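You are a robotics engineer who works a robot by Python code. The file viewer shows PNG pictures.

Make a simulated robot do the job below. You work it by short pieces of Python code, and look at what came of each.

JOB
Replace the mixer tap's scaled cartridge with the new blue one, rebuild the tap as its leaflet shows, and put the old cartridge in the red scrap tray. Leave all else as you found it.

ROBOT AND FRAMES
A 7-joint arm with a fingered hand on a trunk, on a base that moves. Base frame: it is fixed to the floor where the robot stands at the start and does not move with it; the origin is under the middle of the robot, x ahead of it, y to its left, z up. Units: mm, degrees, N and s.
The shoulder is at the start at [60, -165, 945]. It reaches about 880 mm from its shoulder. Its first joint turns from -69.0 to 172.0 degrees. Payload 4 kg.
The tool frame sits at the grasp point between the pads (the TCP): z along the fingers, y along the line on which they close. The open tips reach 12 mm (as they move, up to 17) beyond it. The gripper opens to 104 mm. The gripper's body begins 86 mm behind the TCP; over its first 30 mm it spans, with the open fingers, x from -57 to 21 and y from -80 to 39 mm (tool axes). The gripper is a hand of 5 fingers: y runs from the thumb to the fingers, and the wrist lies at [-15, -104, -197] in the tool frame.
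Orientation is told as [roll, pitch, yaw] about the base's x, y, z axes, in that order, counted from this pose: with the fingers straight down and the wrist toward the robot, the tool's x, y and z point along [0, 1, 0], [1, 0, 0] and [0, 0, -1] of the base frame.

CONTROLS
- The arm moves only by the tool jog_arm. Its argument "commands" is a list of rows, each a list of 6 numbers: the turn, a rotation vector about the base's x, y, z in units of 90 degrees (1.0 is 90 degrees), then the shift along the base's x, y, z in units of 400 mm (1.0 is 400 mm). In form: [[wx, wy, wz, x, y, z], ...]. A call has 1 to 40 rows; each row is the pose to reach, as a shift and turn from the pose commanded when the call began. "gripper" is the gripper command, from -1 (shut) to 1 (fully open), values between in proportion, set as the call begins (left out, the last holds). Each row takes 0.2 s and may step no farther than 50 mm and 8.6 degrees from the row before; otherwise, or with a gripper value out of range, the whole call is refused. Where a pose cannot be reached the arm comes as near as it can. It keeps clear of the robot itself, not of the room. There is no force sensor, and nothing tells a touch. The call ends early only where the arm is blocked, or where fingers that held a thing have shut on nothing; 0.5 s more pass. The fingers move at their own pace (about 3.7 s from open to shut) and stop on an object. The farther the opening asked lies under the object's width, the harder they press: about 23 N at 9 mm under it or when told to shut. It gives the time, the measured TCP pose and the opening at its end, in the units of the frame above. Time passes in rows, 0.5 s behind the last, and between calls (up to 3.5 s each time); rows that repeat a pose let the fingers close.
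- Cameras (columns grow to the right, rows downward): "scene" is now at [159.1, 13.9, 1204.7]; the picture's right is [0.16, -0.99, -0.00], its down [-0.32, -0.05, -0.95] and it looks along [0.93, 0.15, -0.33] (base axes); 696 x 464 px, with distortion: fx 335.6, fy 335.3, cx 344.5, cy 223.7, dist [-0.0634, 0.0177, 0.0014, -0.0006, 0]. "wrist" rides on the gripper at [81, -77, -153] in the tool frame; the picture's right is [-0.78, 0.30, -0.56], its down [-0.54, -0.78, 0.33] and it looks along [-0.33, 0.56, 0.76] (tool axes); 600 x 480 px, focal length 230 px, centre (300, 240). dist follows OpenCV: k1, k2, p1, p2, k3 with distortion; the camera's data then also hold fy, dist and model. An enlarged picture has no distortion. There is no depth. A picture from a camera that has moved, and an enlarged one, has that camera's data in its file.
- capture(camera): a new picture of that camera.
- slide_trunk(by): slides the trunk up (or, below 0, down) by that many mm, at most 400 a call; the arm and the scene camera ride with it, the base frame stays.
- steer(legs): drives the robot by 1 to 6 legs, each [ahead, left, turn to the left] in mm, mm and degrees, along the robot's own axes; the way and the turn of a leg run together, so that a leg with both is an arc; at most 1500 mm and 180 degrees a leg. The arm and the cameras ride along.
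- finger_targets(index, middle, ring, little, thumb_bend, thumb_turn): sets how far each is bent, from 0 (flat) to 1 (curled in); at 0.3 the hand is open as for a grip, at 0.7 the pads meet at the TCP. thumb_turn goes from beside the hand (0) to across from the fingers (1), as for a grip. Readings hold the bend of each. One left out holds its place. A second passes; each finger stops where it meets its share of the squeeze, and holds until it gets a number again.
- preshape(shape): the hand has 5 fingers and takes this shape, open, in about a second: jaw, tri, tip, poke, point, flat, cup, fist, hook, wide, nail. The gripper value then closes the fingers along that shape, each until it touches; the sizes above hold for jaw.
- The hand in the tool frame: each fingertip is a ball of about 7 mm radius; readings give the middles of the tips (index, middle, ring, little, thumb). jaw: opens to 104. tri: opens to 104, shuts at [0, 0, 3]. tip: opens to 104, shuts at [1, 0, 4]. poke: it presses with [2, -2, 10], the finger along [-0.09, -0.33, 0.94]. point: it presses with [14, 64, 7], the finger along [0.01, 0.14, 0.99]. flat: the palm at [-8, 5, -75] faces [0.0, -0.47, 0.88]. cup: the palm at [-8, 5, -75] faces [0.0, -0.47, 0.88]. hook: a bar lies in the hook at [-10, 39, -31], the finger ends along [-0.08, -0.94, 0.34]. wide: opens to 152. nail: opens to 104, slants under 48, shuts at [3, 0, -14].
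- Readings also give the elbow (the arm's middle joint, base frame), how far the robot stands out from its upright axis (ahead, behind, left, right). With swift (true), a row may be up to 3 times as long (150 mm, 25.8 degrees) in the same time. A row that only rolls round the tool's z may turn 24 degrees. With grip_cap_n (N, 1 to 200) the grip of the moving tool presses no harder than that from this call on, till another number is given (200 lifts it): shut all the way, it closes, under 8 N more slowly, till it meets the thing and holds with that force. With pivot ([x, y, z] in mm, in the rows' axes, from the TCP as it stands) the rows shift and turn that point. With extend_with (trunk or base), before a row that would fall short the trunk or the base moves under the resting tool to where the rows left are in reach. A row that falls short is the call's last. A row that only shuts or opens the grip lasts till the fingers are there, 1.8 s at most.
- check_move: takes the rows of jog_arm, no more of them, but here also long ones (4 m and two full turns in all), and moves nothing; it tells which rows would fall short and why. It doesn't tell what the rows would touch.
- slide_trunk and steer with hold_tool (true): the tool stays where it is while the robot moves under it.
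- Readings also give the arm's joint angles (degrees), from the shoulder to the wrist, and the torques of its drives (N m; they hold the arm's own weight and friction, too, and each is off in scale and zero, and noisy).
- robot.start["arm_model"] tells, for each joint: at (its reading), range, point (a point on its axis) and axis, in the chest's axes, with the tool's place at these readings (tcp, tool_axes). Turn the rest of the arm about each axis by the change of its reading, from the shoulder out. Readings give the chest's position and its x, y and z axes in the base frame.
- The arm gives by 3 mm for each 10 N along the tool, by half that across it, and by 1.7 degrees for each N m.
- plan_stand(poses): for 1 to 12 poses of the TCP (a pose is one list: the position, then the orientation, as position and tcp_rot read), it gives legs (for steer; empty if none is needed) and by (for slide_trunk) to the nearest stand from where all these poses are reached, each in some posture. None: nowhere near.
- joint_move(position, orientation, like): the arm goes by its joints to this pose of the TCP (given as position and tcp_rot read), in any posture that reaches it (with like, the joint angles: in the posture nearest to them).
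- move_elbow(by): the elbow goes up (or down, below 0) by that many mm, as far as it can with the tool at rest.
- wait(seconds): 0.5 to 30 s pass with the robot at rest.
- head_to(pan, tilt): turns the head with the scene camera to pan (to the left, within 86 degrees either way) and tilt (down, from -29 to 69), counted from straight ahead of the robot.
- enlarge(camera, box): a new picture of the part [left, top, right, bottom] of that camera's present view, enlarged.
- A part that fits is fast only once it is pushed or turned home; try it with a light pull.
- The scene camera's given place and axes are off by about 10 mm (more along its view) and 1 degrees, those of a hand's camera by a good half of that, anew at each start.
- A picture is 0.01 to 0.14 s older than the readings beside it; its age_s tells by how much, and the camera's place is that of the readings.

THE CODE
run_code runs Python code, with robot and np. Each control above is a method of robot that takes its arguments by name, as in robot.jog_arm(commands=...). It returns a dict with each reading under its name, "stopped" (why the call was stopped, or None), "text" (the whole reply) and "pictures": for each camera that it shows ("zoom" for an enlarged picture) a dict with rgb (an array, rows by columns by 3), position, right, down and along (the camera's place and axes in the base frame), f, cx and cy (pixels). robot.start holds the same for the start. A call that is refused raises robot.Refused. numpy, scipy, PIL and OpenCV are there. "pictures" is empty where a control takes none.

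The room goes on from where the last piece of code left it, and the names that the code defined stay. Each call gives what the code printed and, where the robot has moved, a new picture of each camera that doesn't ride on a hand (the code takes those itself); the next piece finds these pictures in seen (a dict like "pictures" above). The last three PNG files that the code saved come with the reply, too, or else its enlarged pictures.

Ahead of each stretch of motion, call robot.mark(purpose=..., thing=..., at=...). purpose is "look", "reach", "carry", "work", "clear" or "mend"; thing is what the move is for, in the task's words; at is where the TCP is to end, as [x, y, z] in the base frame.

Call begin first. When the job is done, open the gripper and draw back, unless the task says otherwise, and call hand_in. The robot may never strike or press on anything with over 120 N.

Request:
begin()

```text
The code runs in /workdir/runs/start0.
time_s: 0.0
position: [492.5, -174.1, 1055.1]
tcp_rot: [0.1, 0.1, 0.1]
width: 103.3
shape: jaw
bend: [0.3, 0.3, 0.3, 0.3, 0.3, 0.97]
fingertips: [[5.8, 58.5, 2.8], [-10.7, 59.0, 4.1], [-28.2, 58.6, -0.4], [-43.1, 56.9, -19.1], [-0.8, -59.4, 2.0]]
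joint angles: [105.1, 44.8, -50.9, 101.7, -101.7, 115.2, -131.1]
joint torques: [14.76, -2.39, 5.61, -0.31, -0.64, -0.44, -0.08]
elbow: [300.1, -393.4, 1025.0]
trunk travel left (down, up): [-440.0, 470.0]
robot x, y, heading: [1.0, -0.5, 0.3]
stands out: [568.0, 240.0, 240.0, 477.0]
chest position: [2.2, -3.0, 945.8]
chest axes: [[1.0, 0.0, -0.0024], [0.0, 1.0, 0.0027], [0.0024, -0.0027, 1.0]]
head pan, tilt: [9.2, 18.9]
at 0 s; pictures: scene
```

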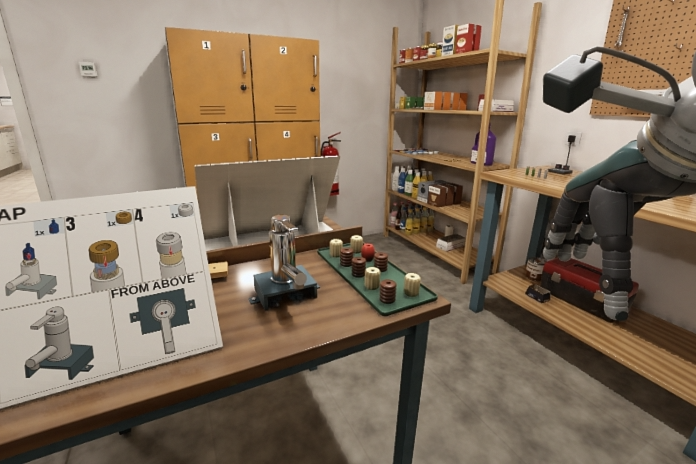

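```python
from PIL import Image
import json
print(robot.start.keys())
print(robot.start['arm_model'])
p=robot.start['pictures']
for k,v in p.items(): print(k,{a:b for a,b in v.items() if a!='rgb'})
r=robot.enlarge(camera='scene',box=[220,190,380,320])
Image.fromarray(r['pictures']['zoom']['rgb']).save('a.png')
print(r['text'])
r=robot.enlarge(camera='scene',box=[0,180,240,410])
Image.fromarray(r['pictures']['zoom']['rgb']).save('b.png')
r=robot.capture(camera='wrist')
Image.fromarray(r['pictures']['wrist']['rgb']).save('c.png')
```

```text
dict_keys(['stopped', 'text', 'time_s', 'position', 'tcp_rot', 'width', 'shape', 'bend', 'fingertips', 'joint angles', 'joint torques', 'elbow', 'trunk travel left (down, up)', 'robot x, y, heading', 'stands out', 'chest position', 'chest axes', 'head pan, tilt', 'pictures', 'arm_model'])
{'at': [105.08, 44.81, -50.92, 101.71, -101.73, 115.25, -131.15], 'range': [[-66.0, 170.0], [-23.0, 147.0], [-147.0, 147.0], [2.0, 144.0], [-164.0, 164.0], [-115.0, 115.0], [-172.0, 172.0]], 'point': [[57.7, -92.4, 0.3], [57.7, -162.4, 0.5], [127.6, -234.3, 19.7], [297.7, -390.8, 79.5], [334.7, -332.3, 157.5], [381.7, -183.4, 309.1], [415.0, -183.6, 265.3]], 'axis': [[0.0, -1.0, 0.0027], [0.2626, -0.0026, -0.9649], [0.6845, -0.7043, 0.1882], [-0.6325, -0.4455, 0.6337], [0.216, 0.6842, 0.6966], [-0.5997, 0.656, -0.4584], [0.6048, -0.0035, -0.7964]], 'slides': [False, False, False, False, False, False, False], 'tcp': [486.9, -169.3, 112.2], 'tool_axes': [[0.0, 1.0, -0.0044], [1.0, 0.0, 0.0038], [0.0038, -0.0044, -1.0]]}
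scene {'position': array([ 159.1,   13.9, 1204.7]), 'right': array([ 0.1599, -0.9871, -0.0031]), 'down': array([-0.3217, -0.0492, -0.9456]), 'along': array([ 0.9332,  0.1522, -0.3254]), 'f': 335.6, 'cx': 344.5, 'cy': 223.7, 'fy': 335.3, 'dist': array([-0.0634,  0.0177,  0.0014, -0.0006,  0.    ]), 'model': 'radial', 'age_s': 0.096}
wrist {'position': array([ 415.3,  -94. , 1208.2]), 'right': array([ 0.2948, -0.7767,  0.5566]), 'down': array([-0.7778, -0.5335, -0.3324]), 'along': array([ 0.5551, -0.3349, -0.7613]), 'f': 230.1, 'cx': 300.0, 'cy': 240.0, 'age_s': 0.091}
3.49 times; it has an f, cx and cy of its own
at 0 s; pictures: a.png, b.png, c.png
```

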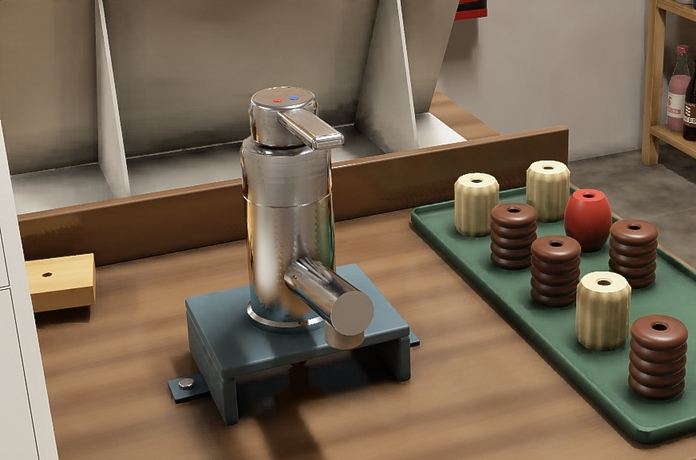

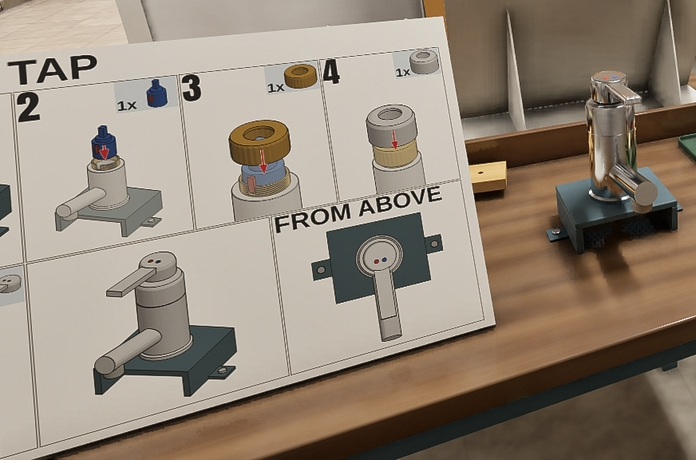

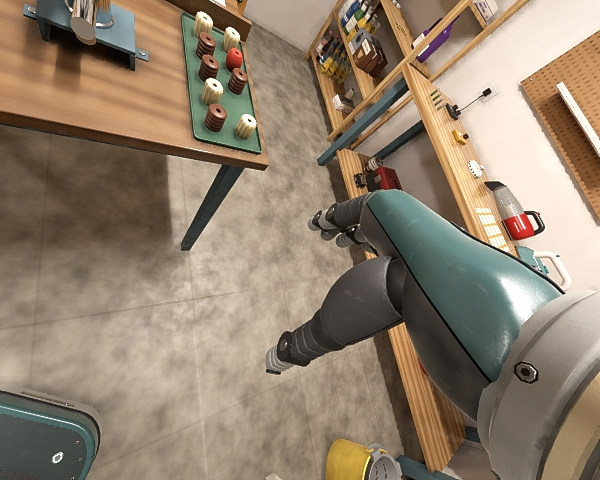

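```python
S0=robot.start['pictures']['scene']
W0=r['pictures']['wrist']
Z0=robot.enlarge(camera='scene',box=[230,200,346,316])['pictures']['zoom']
robot.mark(purpose='look',thing='leaflet and table',at=[492.5,-174.1,1055.1])
r=robot.head_to(pan=45,tilt=25)
print(r['text'])
```

```text
time_s: 1.4
position: [492.3, -173.9, 1055.0]
tcp_rot: [0.1, 0.1, 0.1]
width: 103.3
shape: jaw
bend: [0.3, 0.3, 0.3, 0.3, 0.3, 0.97]
fingertips: [[5.8, 58.5, 2.8], [-10.7, 59.0, 4.1], [-28.2, 58.6, -0.4], [-43.1, 56.9, -19.1], [-0.8, -59.4, 2.0]]
joint angles: [105.1, 44.8, -50.9, 101.7, -101.7, 115.2, -131.1]
joint torques: [14.43, -2.52, 5.36, -0.16, -0.62, -0.4, -0.06]
elbow: [300.1, -393.4, 1025.0]
trunk travel left (down, up): [-440.0, 470.0]
robot x, y, heading: [1.0, -0.5, 0.3]
stands out: [568.0, 240.0, 240.0, 477.0]
chest position: [2.1, -2.9, 945.8]
chest axes: [[1.0, 0.0, -0.0024], [0.0, 1.0, 0.0027], [0.0024, -0.0027, 1.0]]
head pan, tilt: [45.0, 25.0]
at 1 s; pictures: scene, 005_zoom.png
```

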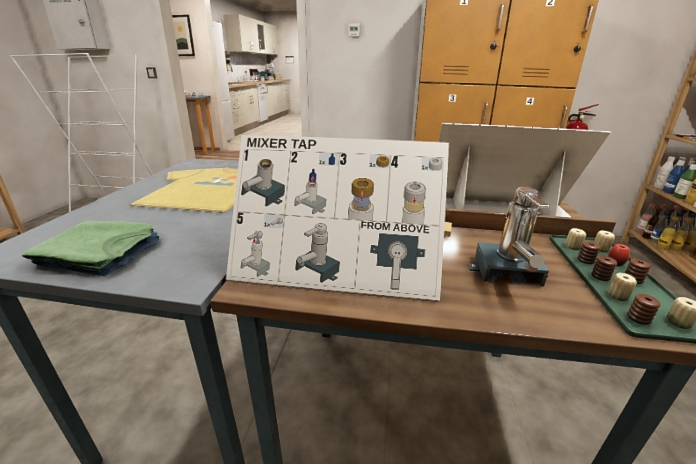

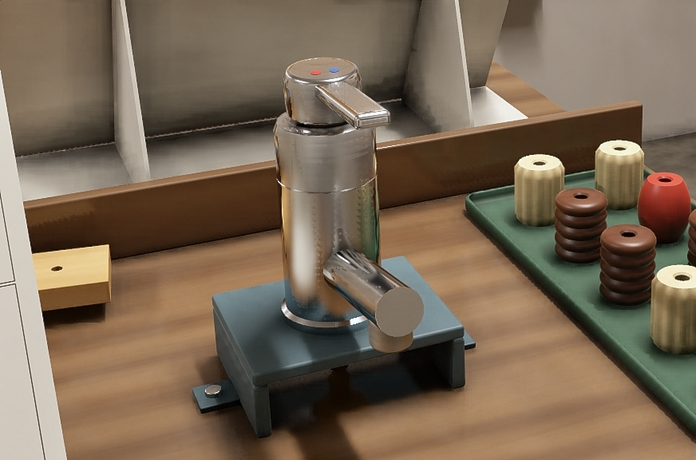

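```python
S1=seen['scene']
def zoom(box,name=None,cam='scene'):
    z=robot.enlarge(camera=cam,box=[int(b) for b in box])['pictures']['zoom']
    if name: Image.fromarray(z['rgb']).save(name)
    return z
zoom([232,135,348,220],'a.png')
zoom([332,140,448,225],'b.png')
zoom([222,205,362,298],'c.png')
```

```text
at 1 s; pictures: a.png, b.png, c.png
```

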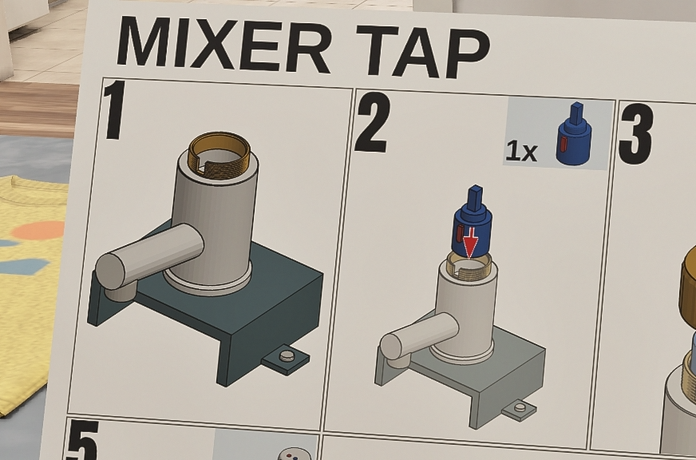

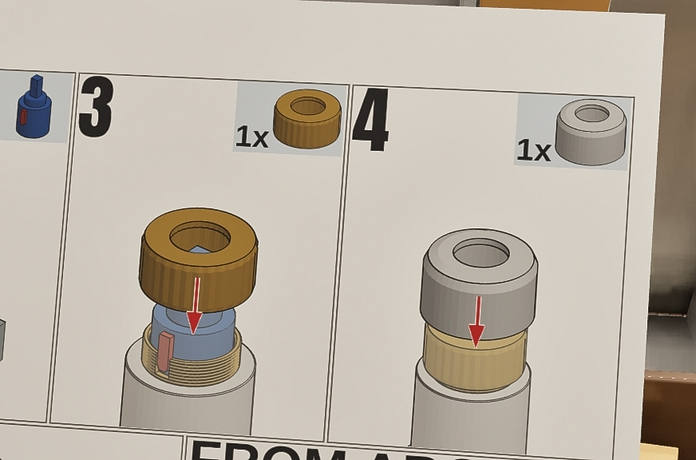

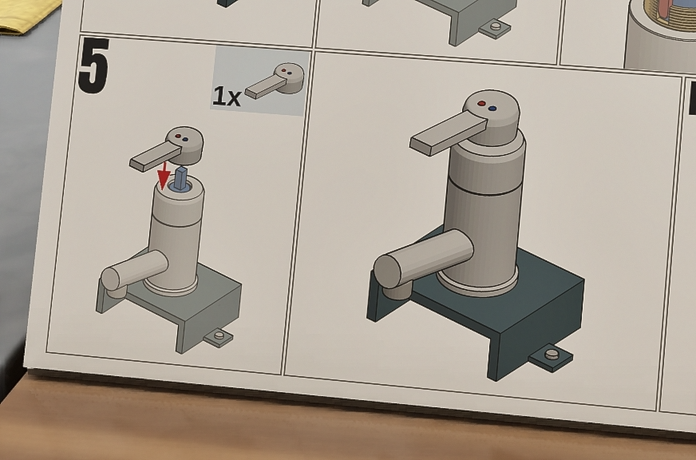

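```python
import cv2
from scipy.spatial.transform import Rotation as Rot
from scipy.optimize import least_squares
np.set_printoptions(precision=1,suppress=True,linewidth=150)
def K(c): return np.array([[c['f'],0,c['cx']],[0,c.get('fy',c['f']),c['cy']],[0,0,1.]])
def ray(c,u,v):
    if 'dist' in c and c['dist'] is not None:
        x,y=cv2.undistortPoints(np.array([[[u,v]]],float),K(c),np.array(c['dist'],float))[0,0]
    else:
        x=(u-c['cx'])/c['f']; y=(v-c['cy'])/c.get('fy',c['f'])
    d=np.array(c['right'])*x+np.array(c['down'])*y+np.array(c['along'])
    return np.array(c['position'],float),d/np.linalg.norm(d)
def onz(c,u,v,z):
    o,d=ray(c,u,v); return o+d*(z-o[2])/d[2]
def proj(c,P):
    P=np.atleast_2d(np.array(P,float))-np.array(c['position'])
    Q=np.stack([P@np.array(c['right']),P@np.array(c['down']),P@np.array(c['along'])],1)
    dist=np.array(c['dist'],float) if c.get('dist') is not None else np.zeros(5)
    return cv2.projectPoints(Q,np.zeros(3),np.zeros(3),K(c),dist)[0][:,0]
def tri(*obs):
    A=np.zeros((3,3));b=np.zeros(3);R=[]
    for c,u,v in obs:
        o,d=ray(c,u,v);M=np.eye(3)-np.outer(d,d);A+=M;b+=M@o;R.append((o,M))
    P=np.linalg.solve(A,b)
    return P,[round(float(np.linalg.norm(M@(P-o))),1) for o,M in R]
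print('corner',tri((S0,451,303),(W0,268,164)))
print('red bead top',tri((S0,368.5,245),(W0,235,51),(S1,622,246)))
print('spout end',tri((S0,300.5,278),(W0,82,28),(S1,537,262)))
print({a:b for a,b in S1.items() if a!='rgb'})
zoom([345,205,461,305],'a.png')
zoom([420,170,600,300],'b.png')
zoom([0,0,300,200],'c.png','wrist')
```

```text
corner (array([ 884. , -125.6,  764.4]), [0.9, 0.9])
red bead top (array([1044.6,   86.5,  835.4]), [2.5, 6.9, 8.2])
spout end (array([734.3, 192.6, 884.5]), [4.3, 6.5, 9.3])
{'position': array([ 127.7,   71.6, 1193.4]), 'right': array([ 0.7, -0.7, -0. ]), 'down': array([-0.3, -0.3, -0.9]), 'along': array([ 0.6,  0.6, -0.4]), 'f': 335.6, 'cx': 344.5, 'cy': 223.7, 'fy': 335.3, 'dist': array([-0.1,  0. ,  0. , -0. ,  0. ]), 'model': 'radial', 'age_s': 0.113}
at 1 s; pictures: a.png, b.png, c.png
```

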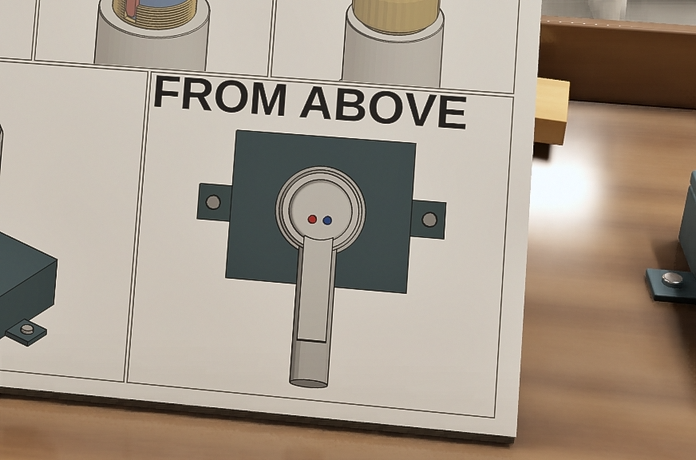

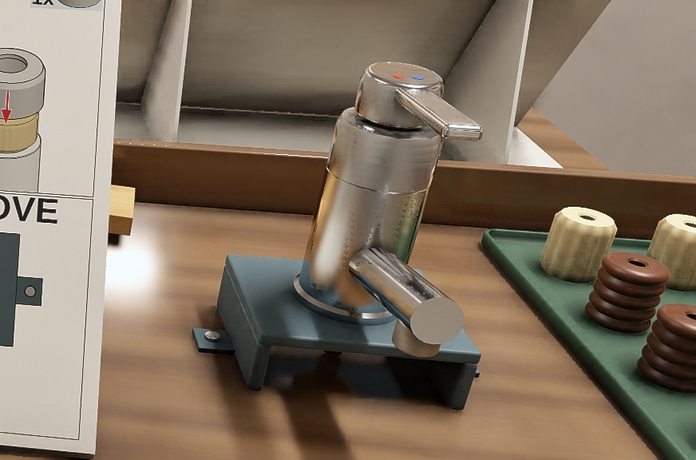

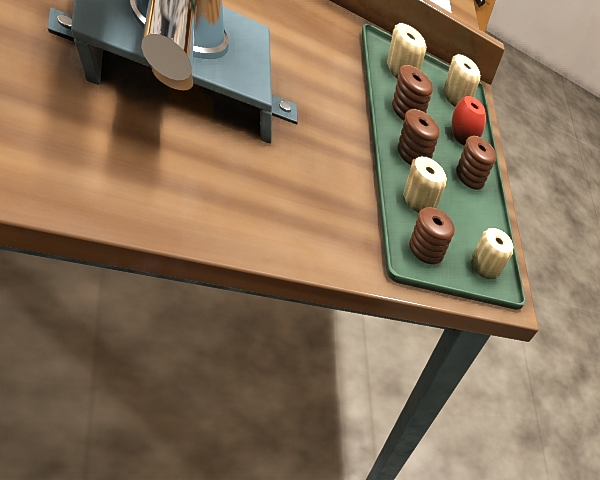

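```python
zoom([300,0,600,240],'a.png','wrist')
zoom([0,80,260,290],'b.png')
zoom([440,90,696,260],'c.png')
```

```text
at 1 s; pictures: a.png, b.png, c.png
```

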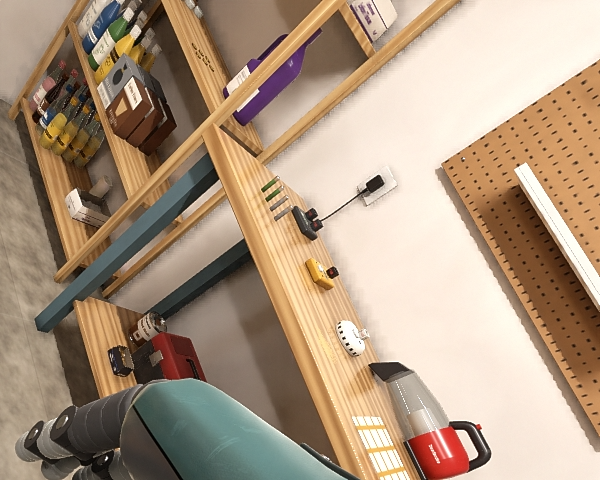

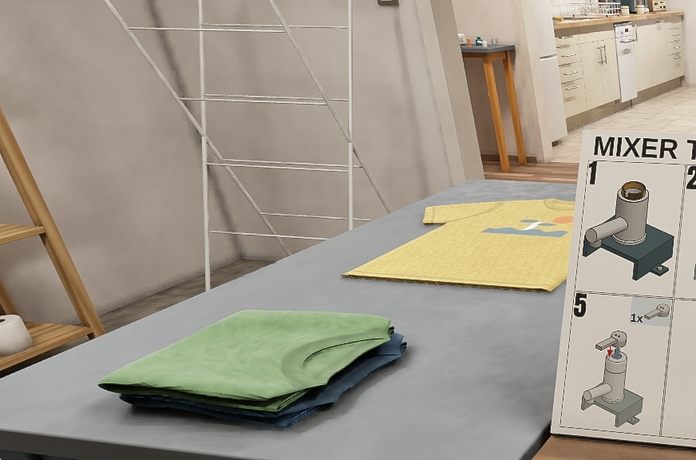

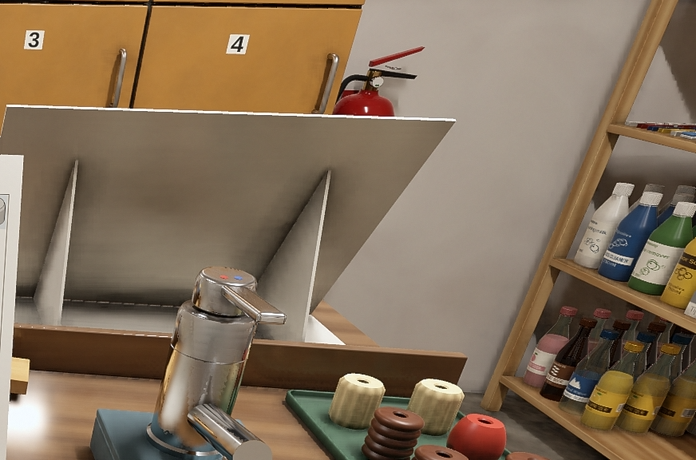

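```python
ZW=zoom([0,0,300,240],'a.png','wrist')
Z1=zoom([420,170,600,300],'b.png')
for n,o in {'L screw':[(Z0,212,390),(ZW,65,19),(Z1,212,335)],'spout end':[(Z0,400,310),(ZW,166,57),(Z1,437,320)],'stand FR top':[(Z0,464,328),(ZW,272,103),(Z1,481,354)],'stand FR bot':[(Z0,464,386),(ZW,271,142),(Z1,461,410)],'stand FL bot':[(Z0,258,437),(ZW,86,81),(Z1,248,389)]}.items():
    print(n,tri(*o),tri(*o[:2]))
for z in (765,780):
    print(z)
    for n,(c,u,v) in {'FRcorner':(S0,451,303),'front edge':(S0,0,443),'FLcorner':(S1,211,301),'front edge2':(S1,690,357),'leaflet BR':(S1,440,300),'leaflet BL':(S1,226,280),'leafletBR0':(S0,222,348),'back R':(S0,362,245),'back mid':(S0,207,268),'block':(S0,227,278),'tray FL':(S0,383,315),'tray BL':(S0,317,252)}.items():
        print(' ',n,onz(c,u,v,z))
```

```text
L screw (array([793.6, 327.8, 789.4]), [4.7, 6.4, 8.2]) (array([805.8, 340.2, 781.8]), [2.4, 2.4])
spout end (array([735.7, 193. , 883.8]), [3.9, 6.1, 7.6]) (array([745.6, 201.3, 879.1]), [2.3, 2.3])
stand FR top (array([835.3, 185.6, 820.5]), [4.3, 7.3, 8.3]) (array([849.9, 195.2, 812.7]), [3.3, 3.3])
stand FR bot (array([836.7, 187.1, 778.9]), [4.0, 6.5, 8.3]) (array([849.7, 196. , 771.4]), [2.3, 2.3])
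stand FL bot (array([758. , 285.9, 784. ]), [4.2, 5.3, 7.6]) (array([767.7, 295.7, 777.7]), [1.5, 1.5])
765
  FRcorner [ 882.2 -126.2  765. ]
  front edge [402.5 550.6 765. ]
  FLcorner [320.9 651.8 765. ]
  front edge2 [809.9 -62.9 765. ]
  leaflet BR [652.3 322.7 765. ]
  leaflet BL [379.  699.7 765. ]
  leafletBR0 [646.3 336.9 765. ]
  back R [1209.3  125.2  765. ]
  back mid [964.2 555.3 765. ]
  block [916.5 466.5 765. ]
  tray FL [808.9  32.6 765. ]
  tray BL [1128.6  262.5  765. ]
780
  FRcorner [ 857.6 -121.4  780. ]
  front edge [394.2 532.3 780. ]
  FLcorner [314.1 631.5 780. ]
  front edge2 [786.  -58.2 780. ]
  leaflet BR [633.9 313.9 780. ]
  leaflet BL [370.2 677.7 780. ]
  leafletBR0 [629.7 325.9 780. ]
  back R [1173.5  121.4  780. ]
  back mid [936.7 536.8 780. ]
  block [890.7 451.1 780. ]
  tray FL [786.8  32.  780. ]
  tray BL [1095.5  254.   780. ]
at 1 s; pictures: a.png, b.png
```

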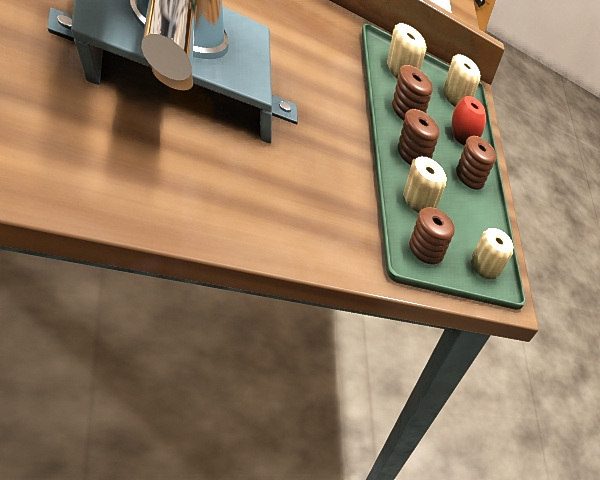

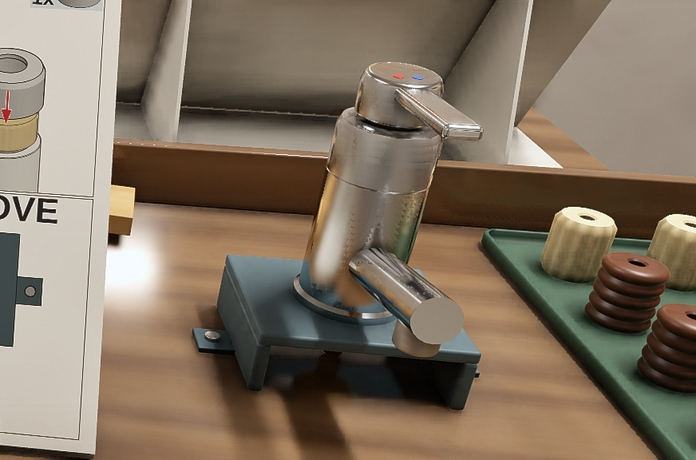

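```python
zoom([150,60,266,137],'a.png')
zoom([400,190,516,267],'b.png')
zoom([300,240,600,480],'c.png','wrist')
```

```text
at 1 s; pictures: a.png, b.png, c.png
```

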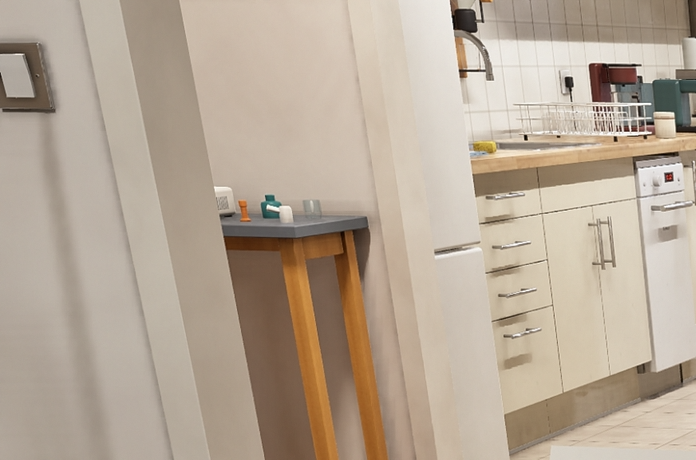

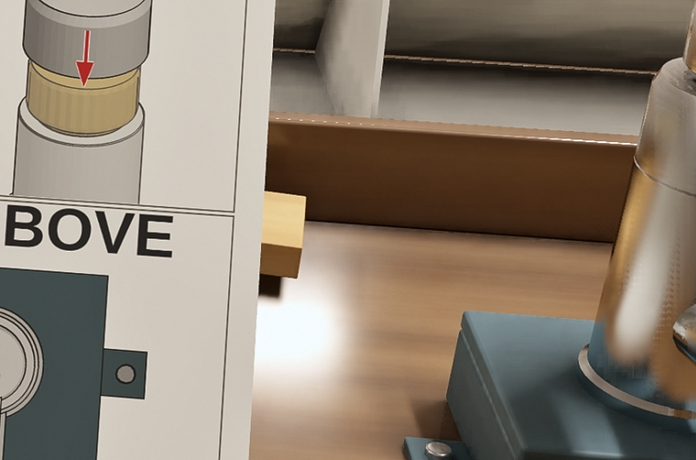

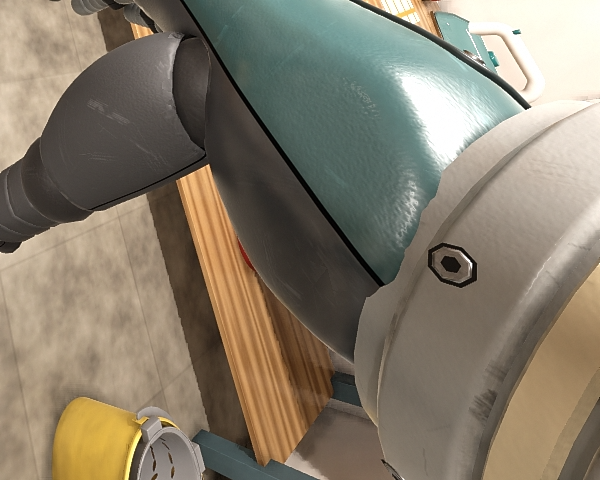

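```python
AM=robot.start['arm_model']
q0=np.array(AM['at']);PT=np.array(AM['point']);AX=np.array(AM['axis']);AX/=np.linalg.norm(AX,axis=1)[:,None]
RNG=np.array(AM['range']);TCP0=np.array(AM['tcp']);TA0=np.array(AM['tool_axes']).T
R0=np.array([[0,1,0],[1,0,0],[0,0,-1.]]).T
def Rtool(rpy): return Rot.from_euler('xyz',rpy,degrees=True).as_matrix()@R0
def rpy_of(R): return Rot.from_matrix(R@R0.T).as_euler('xyz',degrees=True)
def rod(a,t):
    Kx=np.array([[0,-a[2],a[1]],[a[2],0,-a[0]],[-a[1],a[0],0]]);return np.eye(3)+np.sin(t)*Kx+(1-np.cos(t))*Kx@Kx
def fk(q):
    R=np.eye(3);t=np.zeros(3);pts=[]
    for i in range(7):
        pts.append(R@PT[i]+t)
        Ri=rod(AX[i],np.radians(q[i]-q0[i]))
        t=t+R@(PT[i]-Ri@PT[i]);R=R@Ri
    return R@TCP0+t,R@TA0,np.array(pts)
def ik(p,R,qi,m=3):
    def f(q):
        a,b,_=fk(q)
        return np.r_[a-p,300*Rot.from_matrix(b@R.T).as_rotvec(),0.01*(q-qi)]
    s=least_squares(f,np.clip(qi,RNG[:,0]+m+.01,RNG[:,1]-m-.01),bounds=(RNG[:,0]+m,RNG[:,1]-m),max_nfev=60)
    return s.x,np.linalg.norm(s.fun[:6])
import time
t0=time.time()
for pos in ([500,-100,-200],[500,-100,-330],[520,50,-200],[520,50,-330],[450,-200,-330]):
    q=q0.copy()
    for s in np.linspace(0,1,6)[1:]:
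        q,e=ik(TCP0+(np.array(pos)-TCP0)*s,Rtool([0,0,30*s]),q)
    print(pos,'start',q,round(e,1))
    for sg in (1,-1):
        qq=q.copy();y=30
        while abs(y)<260:
            q2,e=ik(np.array(pos,float),Rtool([0,0,y+sg*15]),qq)
            if e>2:break
            y+=sg*15;qq=q2
        print('   ',y,qq,fk(qq)[2][3])
print(time.time()-t0)
```

```text
[500, -100, -200] start [  65.3   54.8  -61.3  121.2 -117.3   72.4 -147.4] 0.0
    45 [  72.2   57.5  -69.1  116.9 -103.9   63.1 -166.5] [ 248.7 -439.4  -52.1]
    -270 [ 111.7   49.  -120.7   99.   -44.4   51.5  118.8] [ 280.8 -407.3   79.6]
[500, -100, -330] start [  53.3   54.3  -70.2  116.2 -132.9   57.3 -145.7] 0.0
    45 [  58.6   55.9  -75.2  112.  -117.7   49.3 -167.3] [ 237.1 -433.4 -101.6]
    -270 [ 71.2  50.4 -86.7  94.4 -71.7  56.1 122.6] [ 278.1 -411.8  -71.9]
[520, 50, -200] start [  72.7   29.5  -70.4  111.1 -127.2   79.5 -133.5] 0.0
    60 [  86.1   34.7  -85.8  104.   -99.    56.1 -169. ] [ 348.1 -339.5  -16.4]
    -270 [ 116.5   22.5 -129.5   91.5  -27.5   37.5  120.1] [ 349.4 -277.9  133. ]
[520, 50, -330] start [  60.6   29.9  -77.9  106.3 -141.4   67.  -132.5] 0.0
    60 [  75.2   33.1  -93.7   99.3 -110.8   43.9 -169. ] [ 343.4 -331.8  -74.9]
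    -270 [ 75.5  29.5 -91.8  86.8 -77.9  50.3 138. ] [ 353.8 -312.7  -75.4]
[450, -200, -330] start [  48.6   74.6  -69.8  122.7 -125.    44.4 -154.2] 0.0
    30 [  48.6   74.6  -69.8  122.7 -125.    44.4 -154.2] [ 144.  -485.3  -65.1]
    -270 [ 69.3  66.7 -86.9 100.9 -65.6  57.9 110.8] [ 200.9 -467.   -51.3]
3.725173234939575
at 1 s; pictures: none, as the robot has not moved
```

```python
robot.mark(purpose='look',thing='new blue cartridge and red scrap tray',at=[492.5,-174.1,1055.1])
r=robot.head_to(pan=86,tilt=20)
S2=robot.capture(camera='scene')['pictures']['scene']
Image.fromarray(S2['rgb']).save('a.png')
```

```text
at 3 s; pictures: scene, a.png
```

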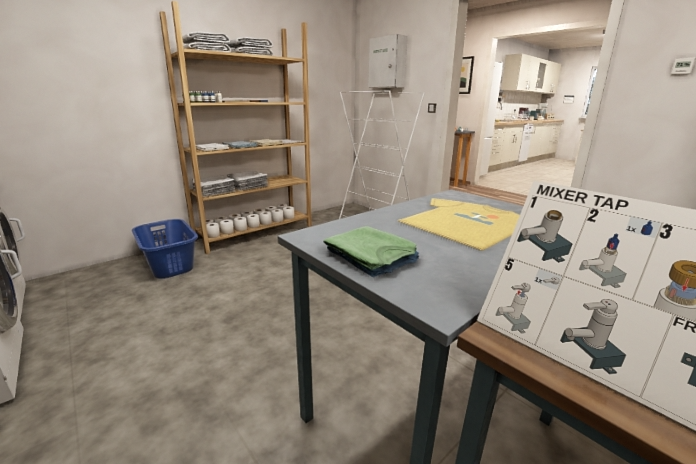

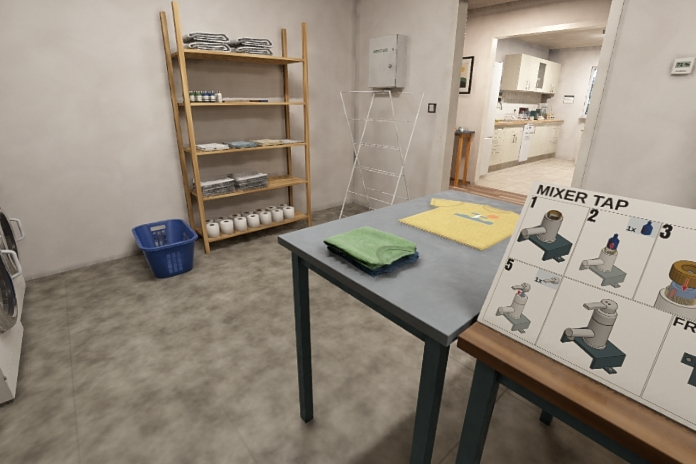

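```python
robot.mark(purpose='reach',thing='mixer tap',at=[492.5,-174.1,1305])
r=robot.slide_trunk(by=250)
r=robot.head_to(pan=0,tilt=35)
print(r['text'])
```

```text
time_s: 8.5
position: [492.1, -175.2, 1304.6]
tcp_rot: [0.1, 0.1, 0.1]
width: 103.3
shape: jaw
bend: [0.3, 0.3, 0.3, 0.3, 0.3, 0.97]
fingertips: [[5.8, 58.5, 2.8], [-10.7, 59.0, 4.1], [-28.2, 58.6, -0.4], [-43.1, 56.9, -19.1], [-0.8, -59.4, 2.0]]
joint angles: [104.9, 44.7, -50.7, 101.8, -101.8, 115.4, -131.0]
joint torques: [14.9, -2.15, 5.31, -0.17, -0.64, -0.44, -0.14]
elbow: [299.4, -391.8, 1273.8]
trunk travel left (down, up): [-690.0, 220.0]
robot x, y, heading: [1.0, -0.5, 0.3]
stands out: [568.0, 240.0, 240.0, 477.0]
chest position: [2.8, -3.7, 1194.6]
chest axes: [[1.0, 0.0, -0.0024], [0.0, 1.0, 0.0027], [0.0024, -0.0027, 1.0]]
head pan, tilt: [0.1, 35.0]
at 9 s; pictures: scene
```

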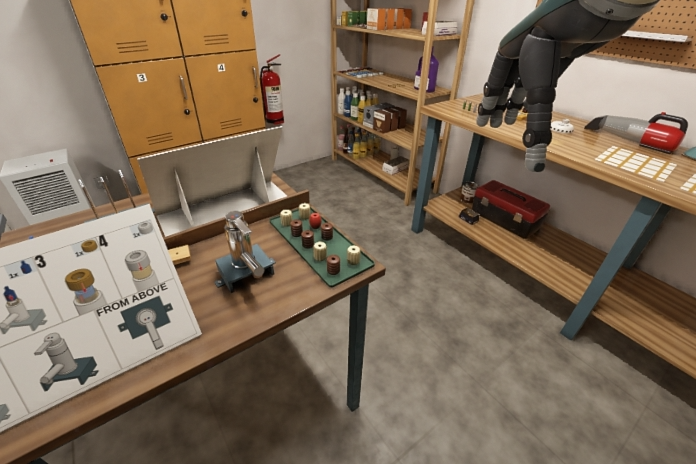

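```python
S3=seen['scene']
Z3=zoom([180,200,320,300],'a.png')
zoom([0,120,320,330],'b.png')
print('corner',tri((S0,451,303),(W0,268,164),(S3,386,267)))
print('leaflet TR',tri((S0,196,186.5),(S1,449,142),(S3,149,204)))
print('leaflet BR',tri((S0,222.5,347),(S1,440,300),(S3,202,333)))
print('other TR',tri((S0,340,156),(S1,611,131.5),(S3,283,126)))
print('other TL',tri((S0,195,165),(S1,442,124),(S3,138,158)))
W3=robot.capture(camera='wrist')['pictures']['wrist'];Image.fromarray(W3['rgb']).save('c.png')
```

```text
corner (array([ 875.1, -123.4,  769. ]), [1.5, 3.5, 4.3])
leaflet TR (array([ 737.7,  399. , 1064.6]), [1.3, 6.9, 5.8])
leaflet BR (array([622. , 316. , 791.1]), [2.8, 7.7, 5.6])
other TR (array([1225.3,  196.8, 1059.4]), [5.3, 8.5, 3.4])
other TL (array([ 979. ,  552.3, 1061.9]), [4.8, 8.4, 3.7])
at 9 s; pictures: a.png, b.png, c.png
```

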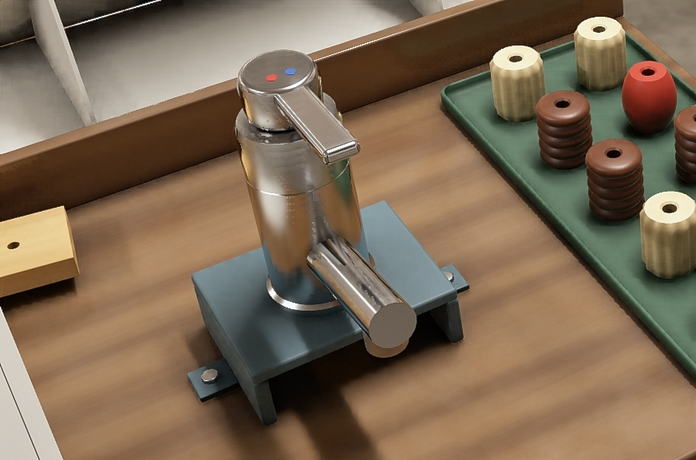

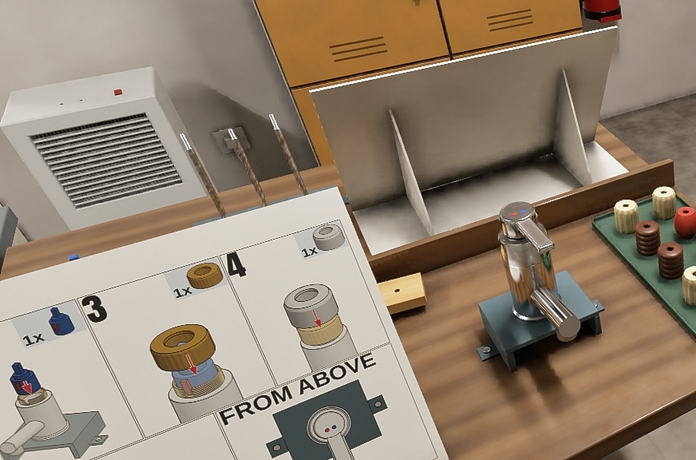

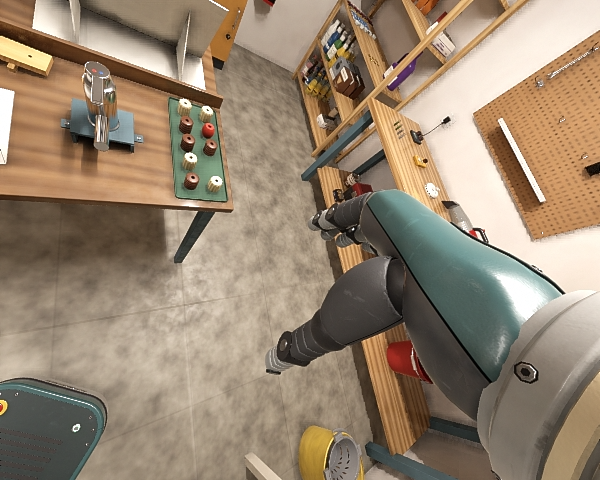

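```python
print(onz(S3,36,237,850))
robot.mark(purpose='reach',thing='mixer tap',at=[890,165,1305])
r=robot.steer(legs=[[380,-106,35.7]])
print(r['text'])
```

```text
[907.7 910.1 850. ]
time_s: 11.5
position: [876.3, 169.2, 1305.4]
tcp_rot: [0.0, 0.0, 36.6]
width: 103.3
shape: jaw
bend: [0.3, 0.3, 0.3, 0.3, 0.3, 0.97]
fingertips: [[5.8, 58.5, 2.8], [-10.7, 59.0, 4.1], [-28.2, 58.6, -0.4], [-43.1, 56.9, -19.1], [-0.8, -59.4, 2.0]]
joint angles: [105.0, 44.7, -50.6, 101.9, -101.7, 115.5, -130.9]
joint torques: [14.37, -2.76, 4.86, -0.48, -0.72, -0.55, -0.12]
elbow: [852.8, -118.4, 1272.9]
trunk travel left (down, up): [-691.0, 219.0]
robot x, y, heading: [377.3, 15.0, 36.6]
stands out: [566.0, 240.0, 240.0, 477.0]
chest position: [379.1, 14.0, 1195.6]
chest axes: [[0.8022, 0.597, -0.0015], [-0.597, 0.8022, 0.0026], [0.0028, -0.0012, 1.0]]
head pan, tilt: [0.1, 35.0]
at 12 s; pictures: scene
```

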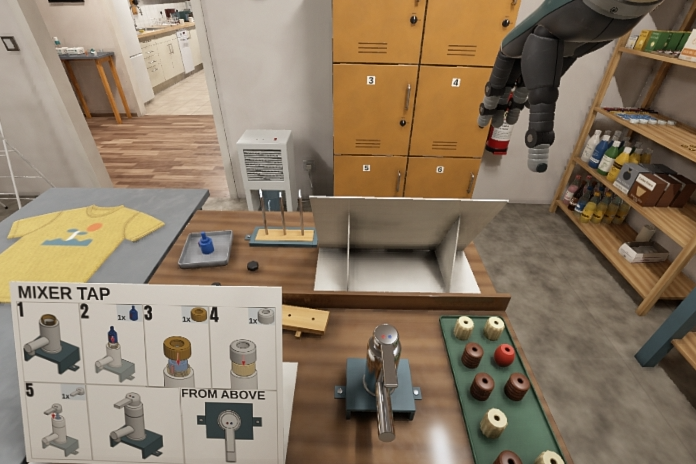

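```python
S4=seen['scene']
Z4c=zoom([160,215,290,300],'a.png')
Z4t=zoom([300,315,480,445],'b.png')
W4=robot.capture(camera='wrist')['pictures']['wrist'];Image.fromarray(W4['rgb']).save('c.png')
print({a:b for a,b in S4.items() if a!='rgb'})
print(onz(S4,207,253,778))
```

```text
{'position': array([ 502.4,  104. , 1425.8]), 'right': array([ 0.6, -0.8, -0. ]), 'down': array([-0.5, -0.3, -0.8]), 'along': array([ 0.7,  0.5, -0.6]), 'f': 335.6, 'cx': 344.5, 'cy': 223.7, 'fy': 335.3, 'dist': array([-0.1,  0. ,  0. , -0. ,  0. ]), 'model': 'radial', 'age_s': 0.116}
[870.3 898.2 778. ]
at 12 s; pictures: a.png, b.png, c.png
```

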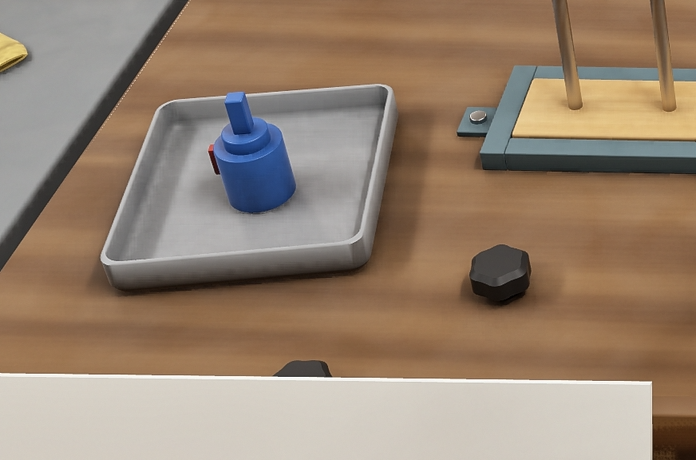

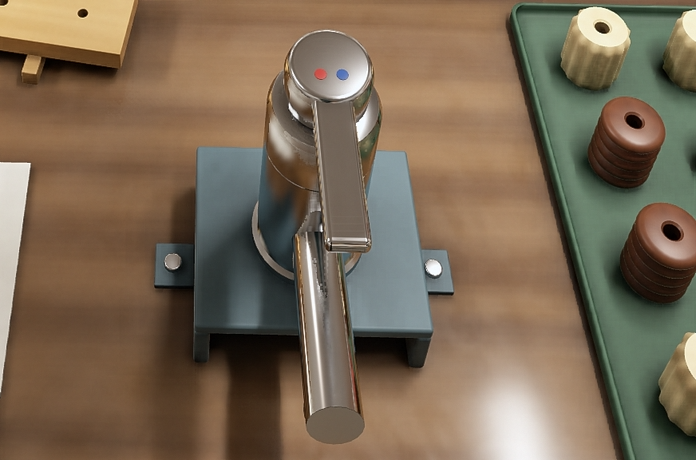

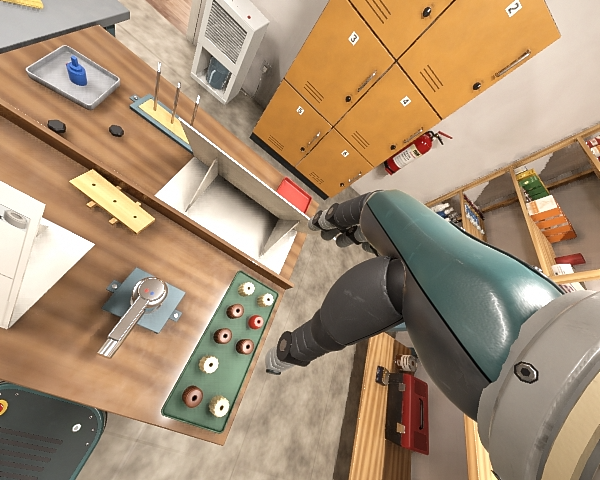

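```python
W4t=zoom([85,265,205,361],'a.png','wrist')
W4b=zoom([130,270,330,430],'b.png','wrist')
Z4b=zoom([400,305,600,464],'c.png')
```

```text
at 12 s; pictures: a.png, b.png, c.png
```

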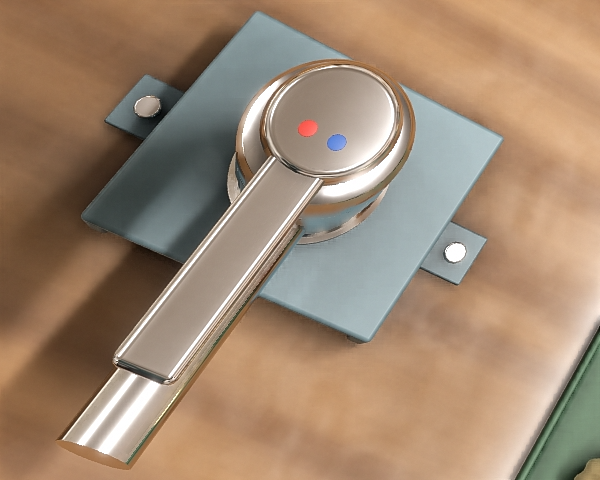

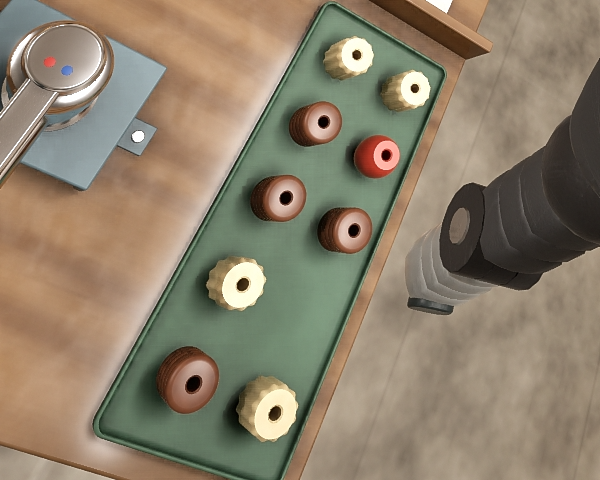

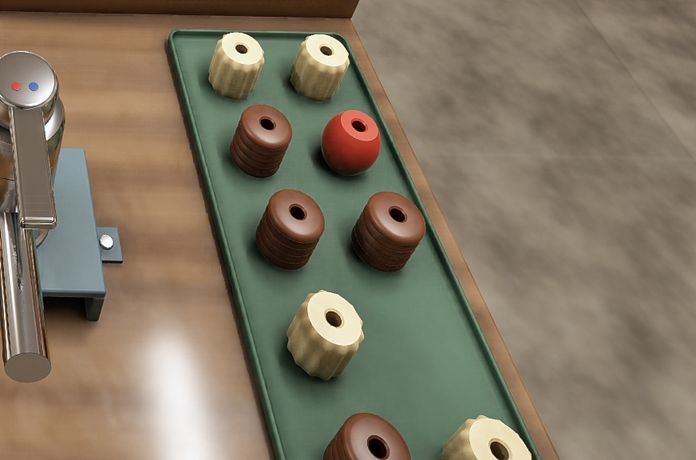

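```python
np.set_printoptions(precision=2,suppress=True,linewidth=150)
def camR(c):
    M=np.stack([c['right'],c['down'],c['along']],1).astype(float);U,_,Vt=np.linalg.svd(M);return U@Vt
def corr(c,m,n=None):
    R=camR(c);p=np.array(c['position'],float)
    x=np.array(m,float)+(0 if n is None else np.array(n))
    p=p+R@x[3:];R=R@Rot.from_rotvec(np.radians(x[:3])).as_matrix()
    d=dict(c);d.update(position=p,right=R[:,0],down=R[:,1],along=R[:,2]);return d
def nrm(c,u,v):
    o,d=ray(c,u,v);q=camR(c).T@d;return q[:2]/q[2]
OBS=[]  # (cam type, pose id, cam, name,u,v)
def add(t,pid,c,**k):
    for n,(u,v) in k.items(): OBS.append((t,pid,{a:b for a,b in c.items() if a!='rgb'},n,u,v))
add('s','s0',Z0,red=(316,72),blue=(334,70),Ls=(212,390),sp=(400,310),A=(540,162),B=(620,147),C=(581,196),D=(666,179),E=(628,234),G=(684,276),BL=(212,294),BR=(403,257))
add('s','s1',Z1,red=(398,76),blue=(418,77),Ls=(212,335),sp=(437,320),A=(589,216),C=(638,263),BL=(227,255))
add('w','w0',ZW,Ls=(65,19),Rs=(285,105),sp=(166,57),A=(409,34),B=(467,65),C=(417,77),D=(475,106),E=(423,122),F=(483,149),G=(430,170),H=(436,220),I=(499,240),BR=(269,28))
add('s','s3',Z3,red=(271,77),blue=(290,71),Ls=(209,375),sp=(393,326),A=(516,58),B=(599,29),C=(563,103),D=(649,71),E=(613,154),G=(669,208),BL=(191,275),BR=(384,200))
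add('s','s4',Z4t,red=(320,74),blue=(342,75),Ls=(172,261),Rs=(433,267),sp=(335,425),A=(603,27),C=(634,120),E=(674,230),BL=(197,147),BR=(406,152))
add('s','s4',Z4b,B=(326,51),D=(359,125),F=(397,214),G=(333,318),H=(378,447),I=(501,453))
add('w','w4',W4t,red=(307,128),blue=(336,142),Ls=(147,106),Rs=(455,252),BL=(256,11),BR=(503,137))
add('w','w4',W4b,A=(356,54),B=(414,88),C=(323,122),D=(386,155),E=(286,197),F=(353,230),G=(243,284),H=(193,384),I=(275,413))
def BA(OBS,sp=0.8,sr=0.15,verbose=True):
    names=sorted({o[3] for o in OBS if len({p[1] for p in OBS if p[3]==o[3]})>1});O=[o for o in OBS if o[3] in names]
    pids=sorted({o[1] for o in O})
    P0=np.array([tri(*[(o[2],o[4],o[5]) for o in O if o[3]==n])[0] for n in names])
    Rs=np.array([camR(o[2]) for o in O]);ps=np.array([o[2]['position'] for o in O],float);xy=np.array([nrm(o[2],o[4],o[5]) for o in O]);fs=np.array([o[2]['f'] for o in O])
    ti=np.array([0 if o[0]=='s' else 1 for o in O]);pi=np.array([pids.index(o[1]) for o in O]);ni=np.array([names.index(o[3]) for o in O])
    def f(x):
        m=x[:12].reshape(2,6);n=x[12:12+6*len(pids)].reshape(-1,6);P=x[12+6*len(pids):].reshape(-1,3)
        d=m[ti]+n[pi]
        q=np.einsum('nji,nj->ni',Rs,P[ni]-ps)-d[:,3:]
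        q=Rot.from_rotvec(np.radians(d[:,:3])).inv().apply(q)
        e=(q[:,:2]/q[:,2:]-xy)*fs[:,None]
        return np.r_[e.ravel()/1.0,m[0]/[.8,.8,.8,7,7,12],m[1]/[.5,.5,.5,4,4,7],(n/[sr,sr,sr,sp,sp,sp]).ravel()]
    s=least_squares(f,np.r_[np.zeros(12+6*len(pids)),P0.ravel()],loss='soft_l1',f_scale=2)
    x=s.x;C=np.linalg.inv(s.jac.T@s.jac);sd=np.sqrt(np.diag(C))
    m=x[:12].reshape(2,6);n=dict(zip(pids,x[12:12+6*len(pids)].reshape(-1,6)));P=dict(zip(names,x[12+6*len(pids):].reshape(-1,3)))
    if verbose:
        e=s.fun[:2*len(O)].reshape(-1,2)
        print('rms px',np.sqrt((e**2).mean()),'worst',[(O[i][1],O[i][3],e[i]) for i in np.argsort(-np.abs(e).max(1))[:3]])
        print('mount',m,sd[:12]);
        for k in n: print(k,n[k])
        for i,k in enumerate(names): print(k,P[k],sd[12+6*len(pids)+3*i:][:3])
    return m,n,P
M,NZ,PP=BA(OBS)
```

```text
rms px 0.48712156210462776 worst [('s4', 'E', array([-1.8,  0.5])), ('w0', 'A', array([1.69, 0.68])), ('s0', 'G', array([-1.25,  0.53]))]
mount [[-0.2   0.73 -0.38  1.23 -7.74  8.23]
 [-0.26  0.23 -0.2  -1.24  2.38 -0.27]] [0.16 0.24 0.17 2.32 3.72 2.67 0.2  0.26 0.19 3.03 2.68 3.5 ]
s0 [ 0.    0.02  0.01 -0.09  0.11  0.08]
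s1 [ 0.04  0.   -0.01  0.1  -0.08 -0.07]
s3 [-0.04  0.02 -0.03  0.09  0.11  0.02]
s4 [-0.02 -0.01  0.02 -0.08 -0.23  0.01]
w0 [ 0.   -0.01 -0.08 -0.02  0.05  0.06]
w4 [-0.02  0.03  0.06 -0.03  0.04 -0.07]
A [1033.68  166.17  852.16] [4.2  3.94 4.64]
B [1071.49  112.61  851.95] [4.42 4.16 4.7 ]
BL [820.73 323.87 842.66] [3.19 3.27 4.43]
BR [889.91 227.33 841.68] [3.42 3.5  4.46]
C [980.98 128.31 851.  ] [3.88 3.83 4.54]
D [1019.31   74.12  851.04] [4.1  4.05 4.61]
E [927.92  90.2  850.27] [3.62 3.75 4.48]
F [965.7   36.19 849.63] [3.88 3.98 4.67]
G [873.27  51.99 850.86] [3.41 3.65 4.41]
H [818.9   14.23 851.88] [3.26 3.59 4.5 ]
I [857.11 -40.41 850.49] [3.48 3.83 4.62]
Ls [773.56 306.26 809.66] [3.1  3.19 4.44]
Rs [856.74 188.44 810.03] [3.37 3.5  4.59]
blue [812.41 238.9  989.08] [2.85 3.05 4.19]
red [806.61 247.1  989.21] [2.84 3.03 4.19]
sp [721.03 180.44 898.51] [2.69 2.98 4.14]
at 12 s; pictures: none, as the robot has not moved
```

```python
def cs(c,pid=None): return corr(c,M[0],NZ.get(pid))
def cw(c,pid=None): return corr(c,M[1],NZ.get(pid))
AXP=(PP['Ls']+PP['Rs'])[:2]/2
def sideview(c,ctr,zr,w=60,s=5,name=None,grid=10):
    # rectify on the vertical plane through ctr facing the camera
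    d=np.array(ctr[:2])-c['position'][:2];d/=np.linalg.norm(d);rt=np.array([d[1],-d[0],0])
    a=np.arange(-w,w,1/s);zz=np.arange(zr[1],zr[0],-1/s)
    A_,Z_=np.meshgrid(a,zz)
    P=np.array([ctr[0],ctr[1],0])+A_.reshape(-1,1)*rt+Z_.reshape(-1,1)*np.array([0,0,1])
    uv=proj(c,P).reshape(len(zz),len(a),2).astype(np.float32)
    im=cv2.remap(c['rgb'],uv[...,0],uv[...,1],cv2.INTER_CUBIC)
    for z in range(int(np.ceil(zr[0]/grid)*grid),int(zr[1]),grid):
        y=int((zr[1]-z)*s);cv2.line(im,(0,y),(45,y),(0,255,0),1);cv2.line(im,(w*s-4,y),(w*s+4,y),(0,255,0),1);cv2.putText(im,str(z),(0,y-2),0,0.4,(0,255,0))
    for x in range(-w+10,w,10):
        cv2.line(im,((x+w)*s,0),((x+w)*s,15),(0,255,0),1);cv2.putText(im,str(x),((x+w)*s-8,28),0,0.4,(0,255,0))
    if name: Image.fromarray(im).save(name)
    return im
def circ(ctr,z,r,n=90):
    t=np.linspace(0,2*np.pi,n);return np.c_[ctr[0]+r*np.cos(t),ctr[1]+r*np.sin(t),np.full(n,z)]
def over(c,curves,name=None,k=1.5):
    im=cv2.resize(c['rgb'],None,fx=k,fy=k,interpolation=cv2.INTER_CUBIC)
    cols=[(0,255,0),(255,0,255),(0,255,255),(255,255,0),(255,60,60)]
    for i,P in enumerate(curves):
        for u,v in (proj(c,P)+.5)*k-.5:
            if abs(u)<5000 and abs(v)<5000: cv2.circle(im,(int(round(u)),int(round(v))),1,cols[i%5],-1)
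    if name: Image.fromarray(im).save(name)
    return im
cur=[circ(AXP,988.5,18.5,40),circ(AXP,964,21,40),circ(AXP,956,28,50),circ(AXP,929,28,50),circ(AXP,842,31,50)]
over(cs(Z0,'s0'),cur,'a.png');over(cs(Z4t,'s4'),cur,'b.png');over(cw(W4t,'w4'),cur,'c.png')
```

```text
at 12 s; pictures: a.png, b.png, c.png
```

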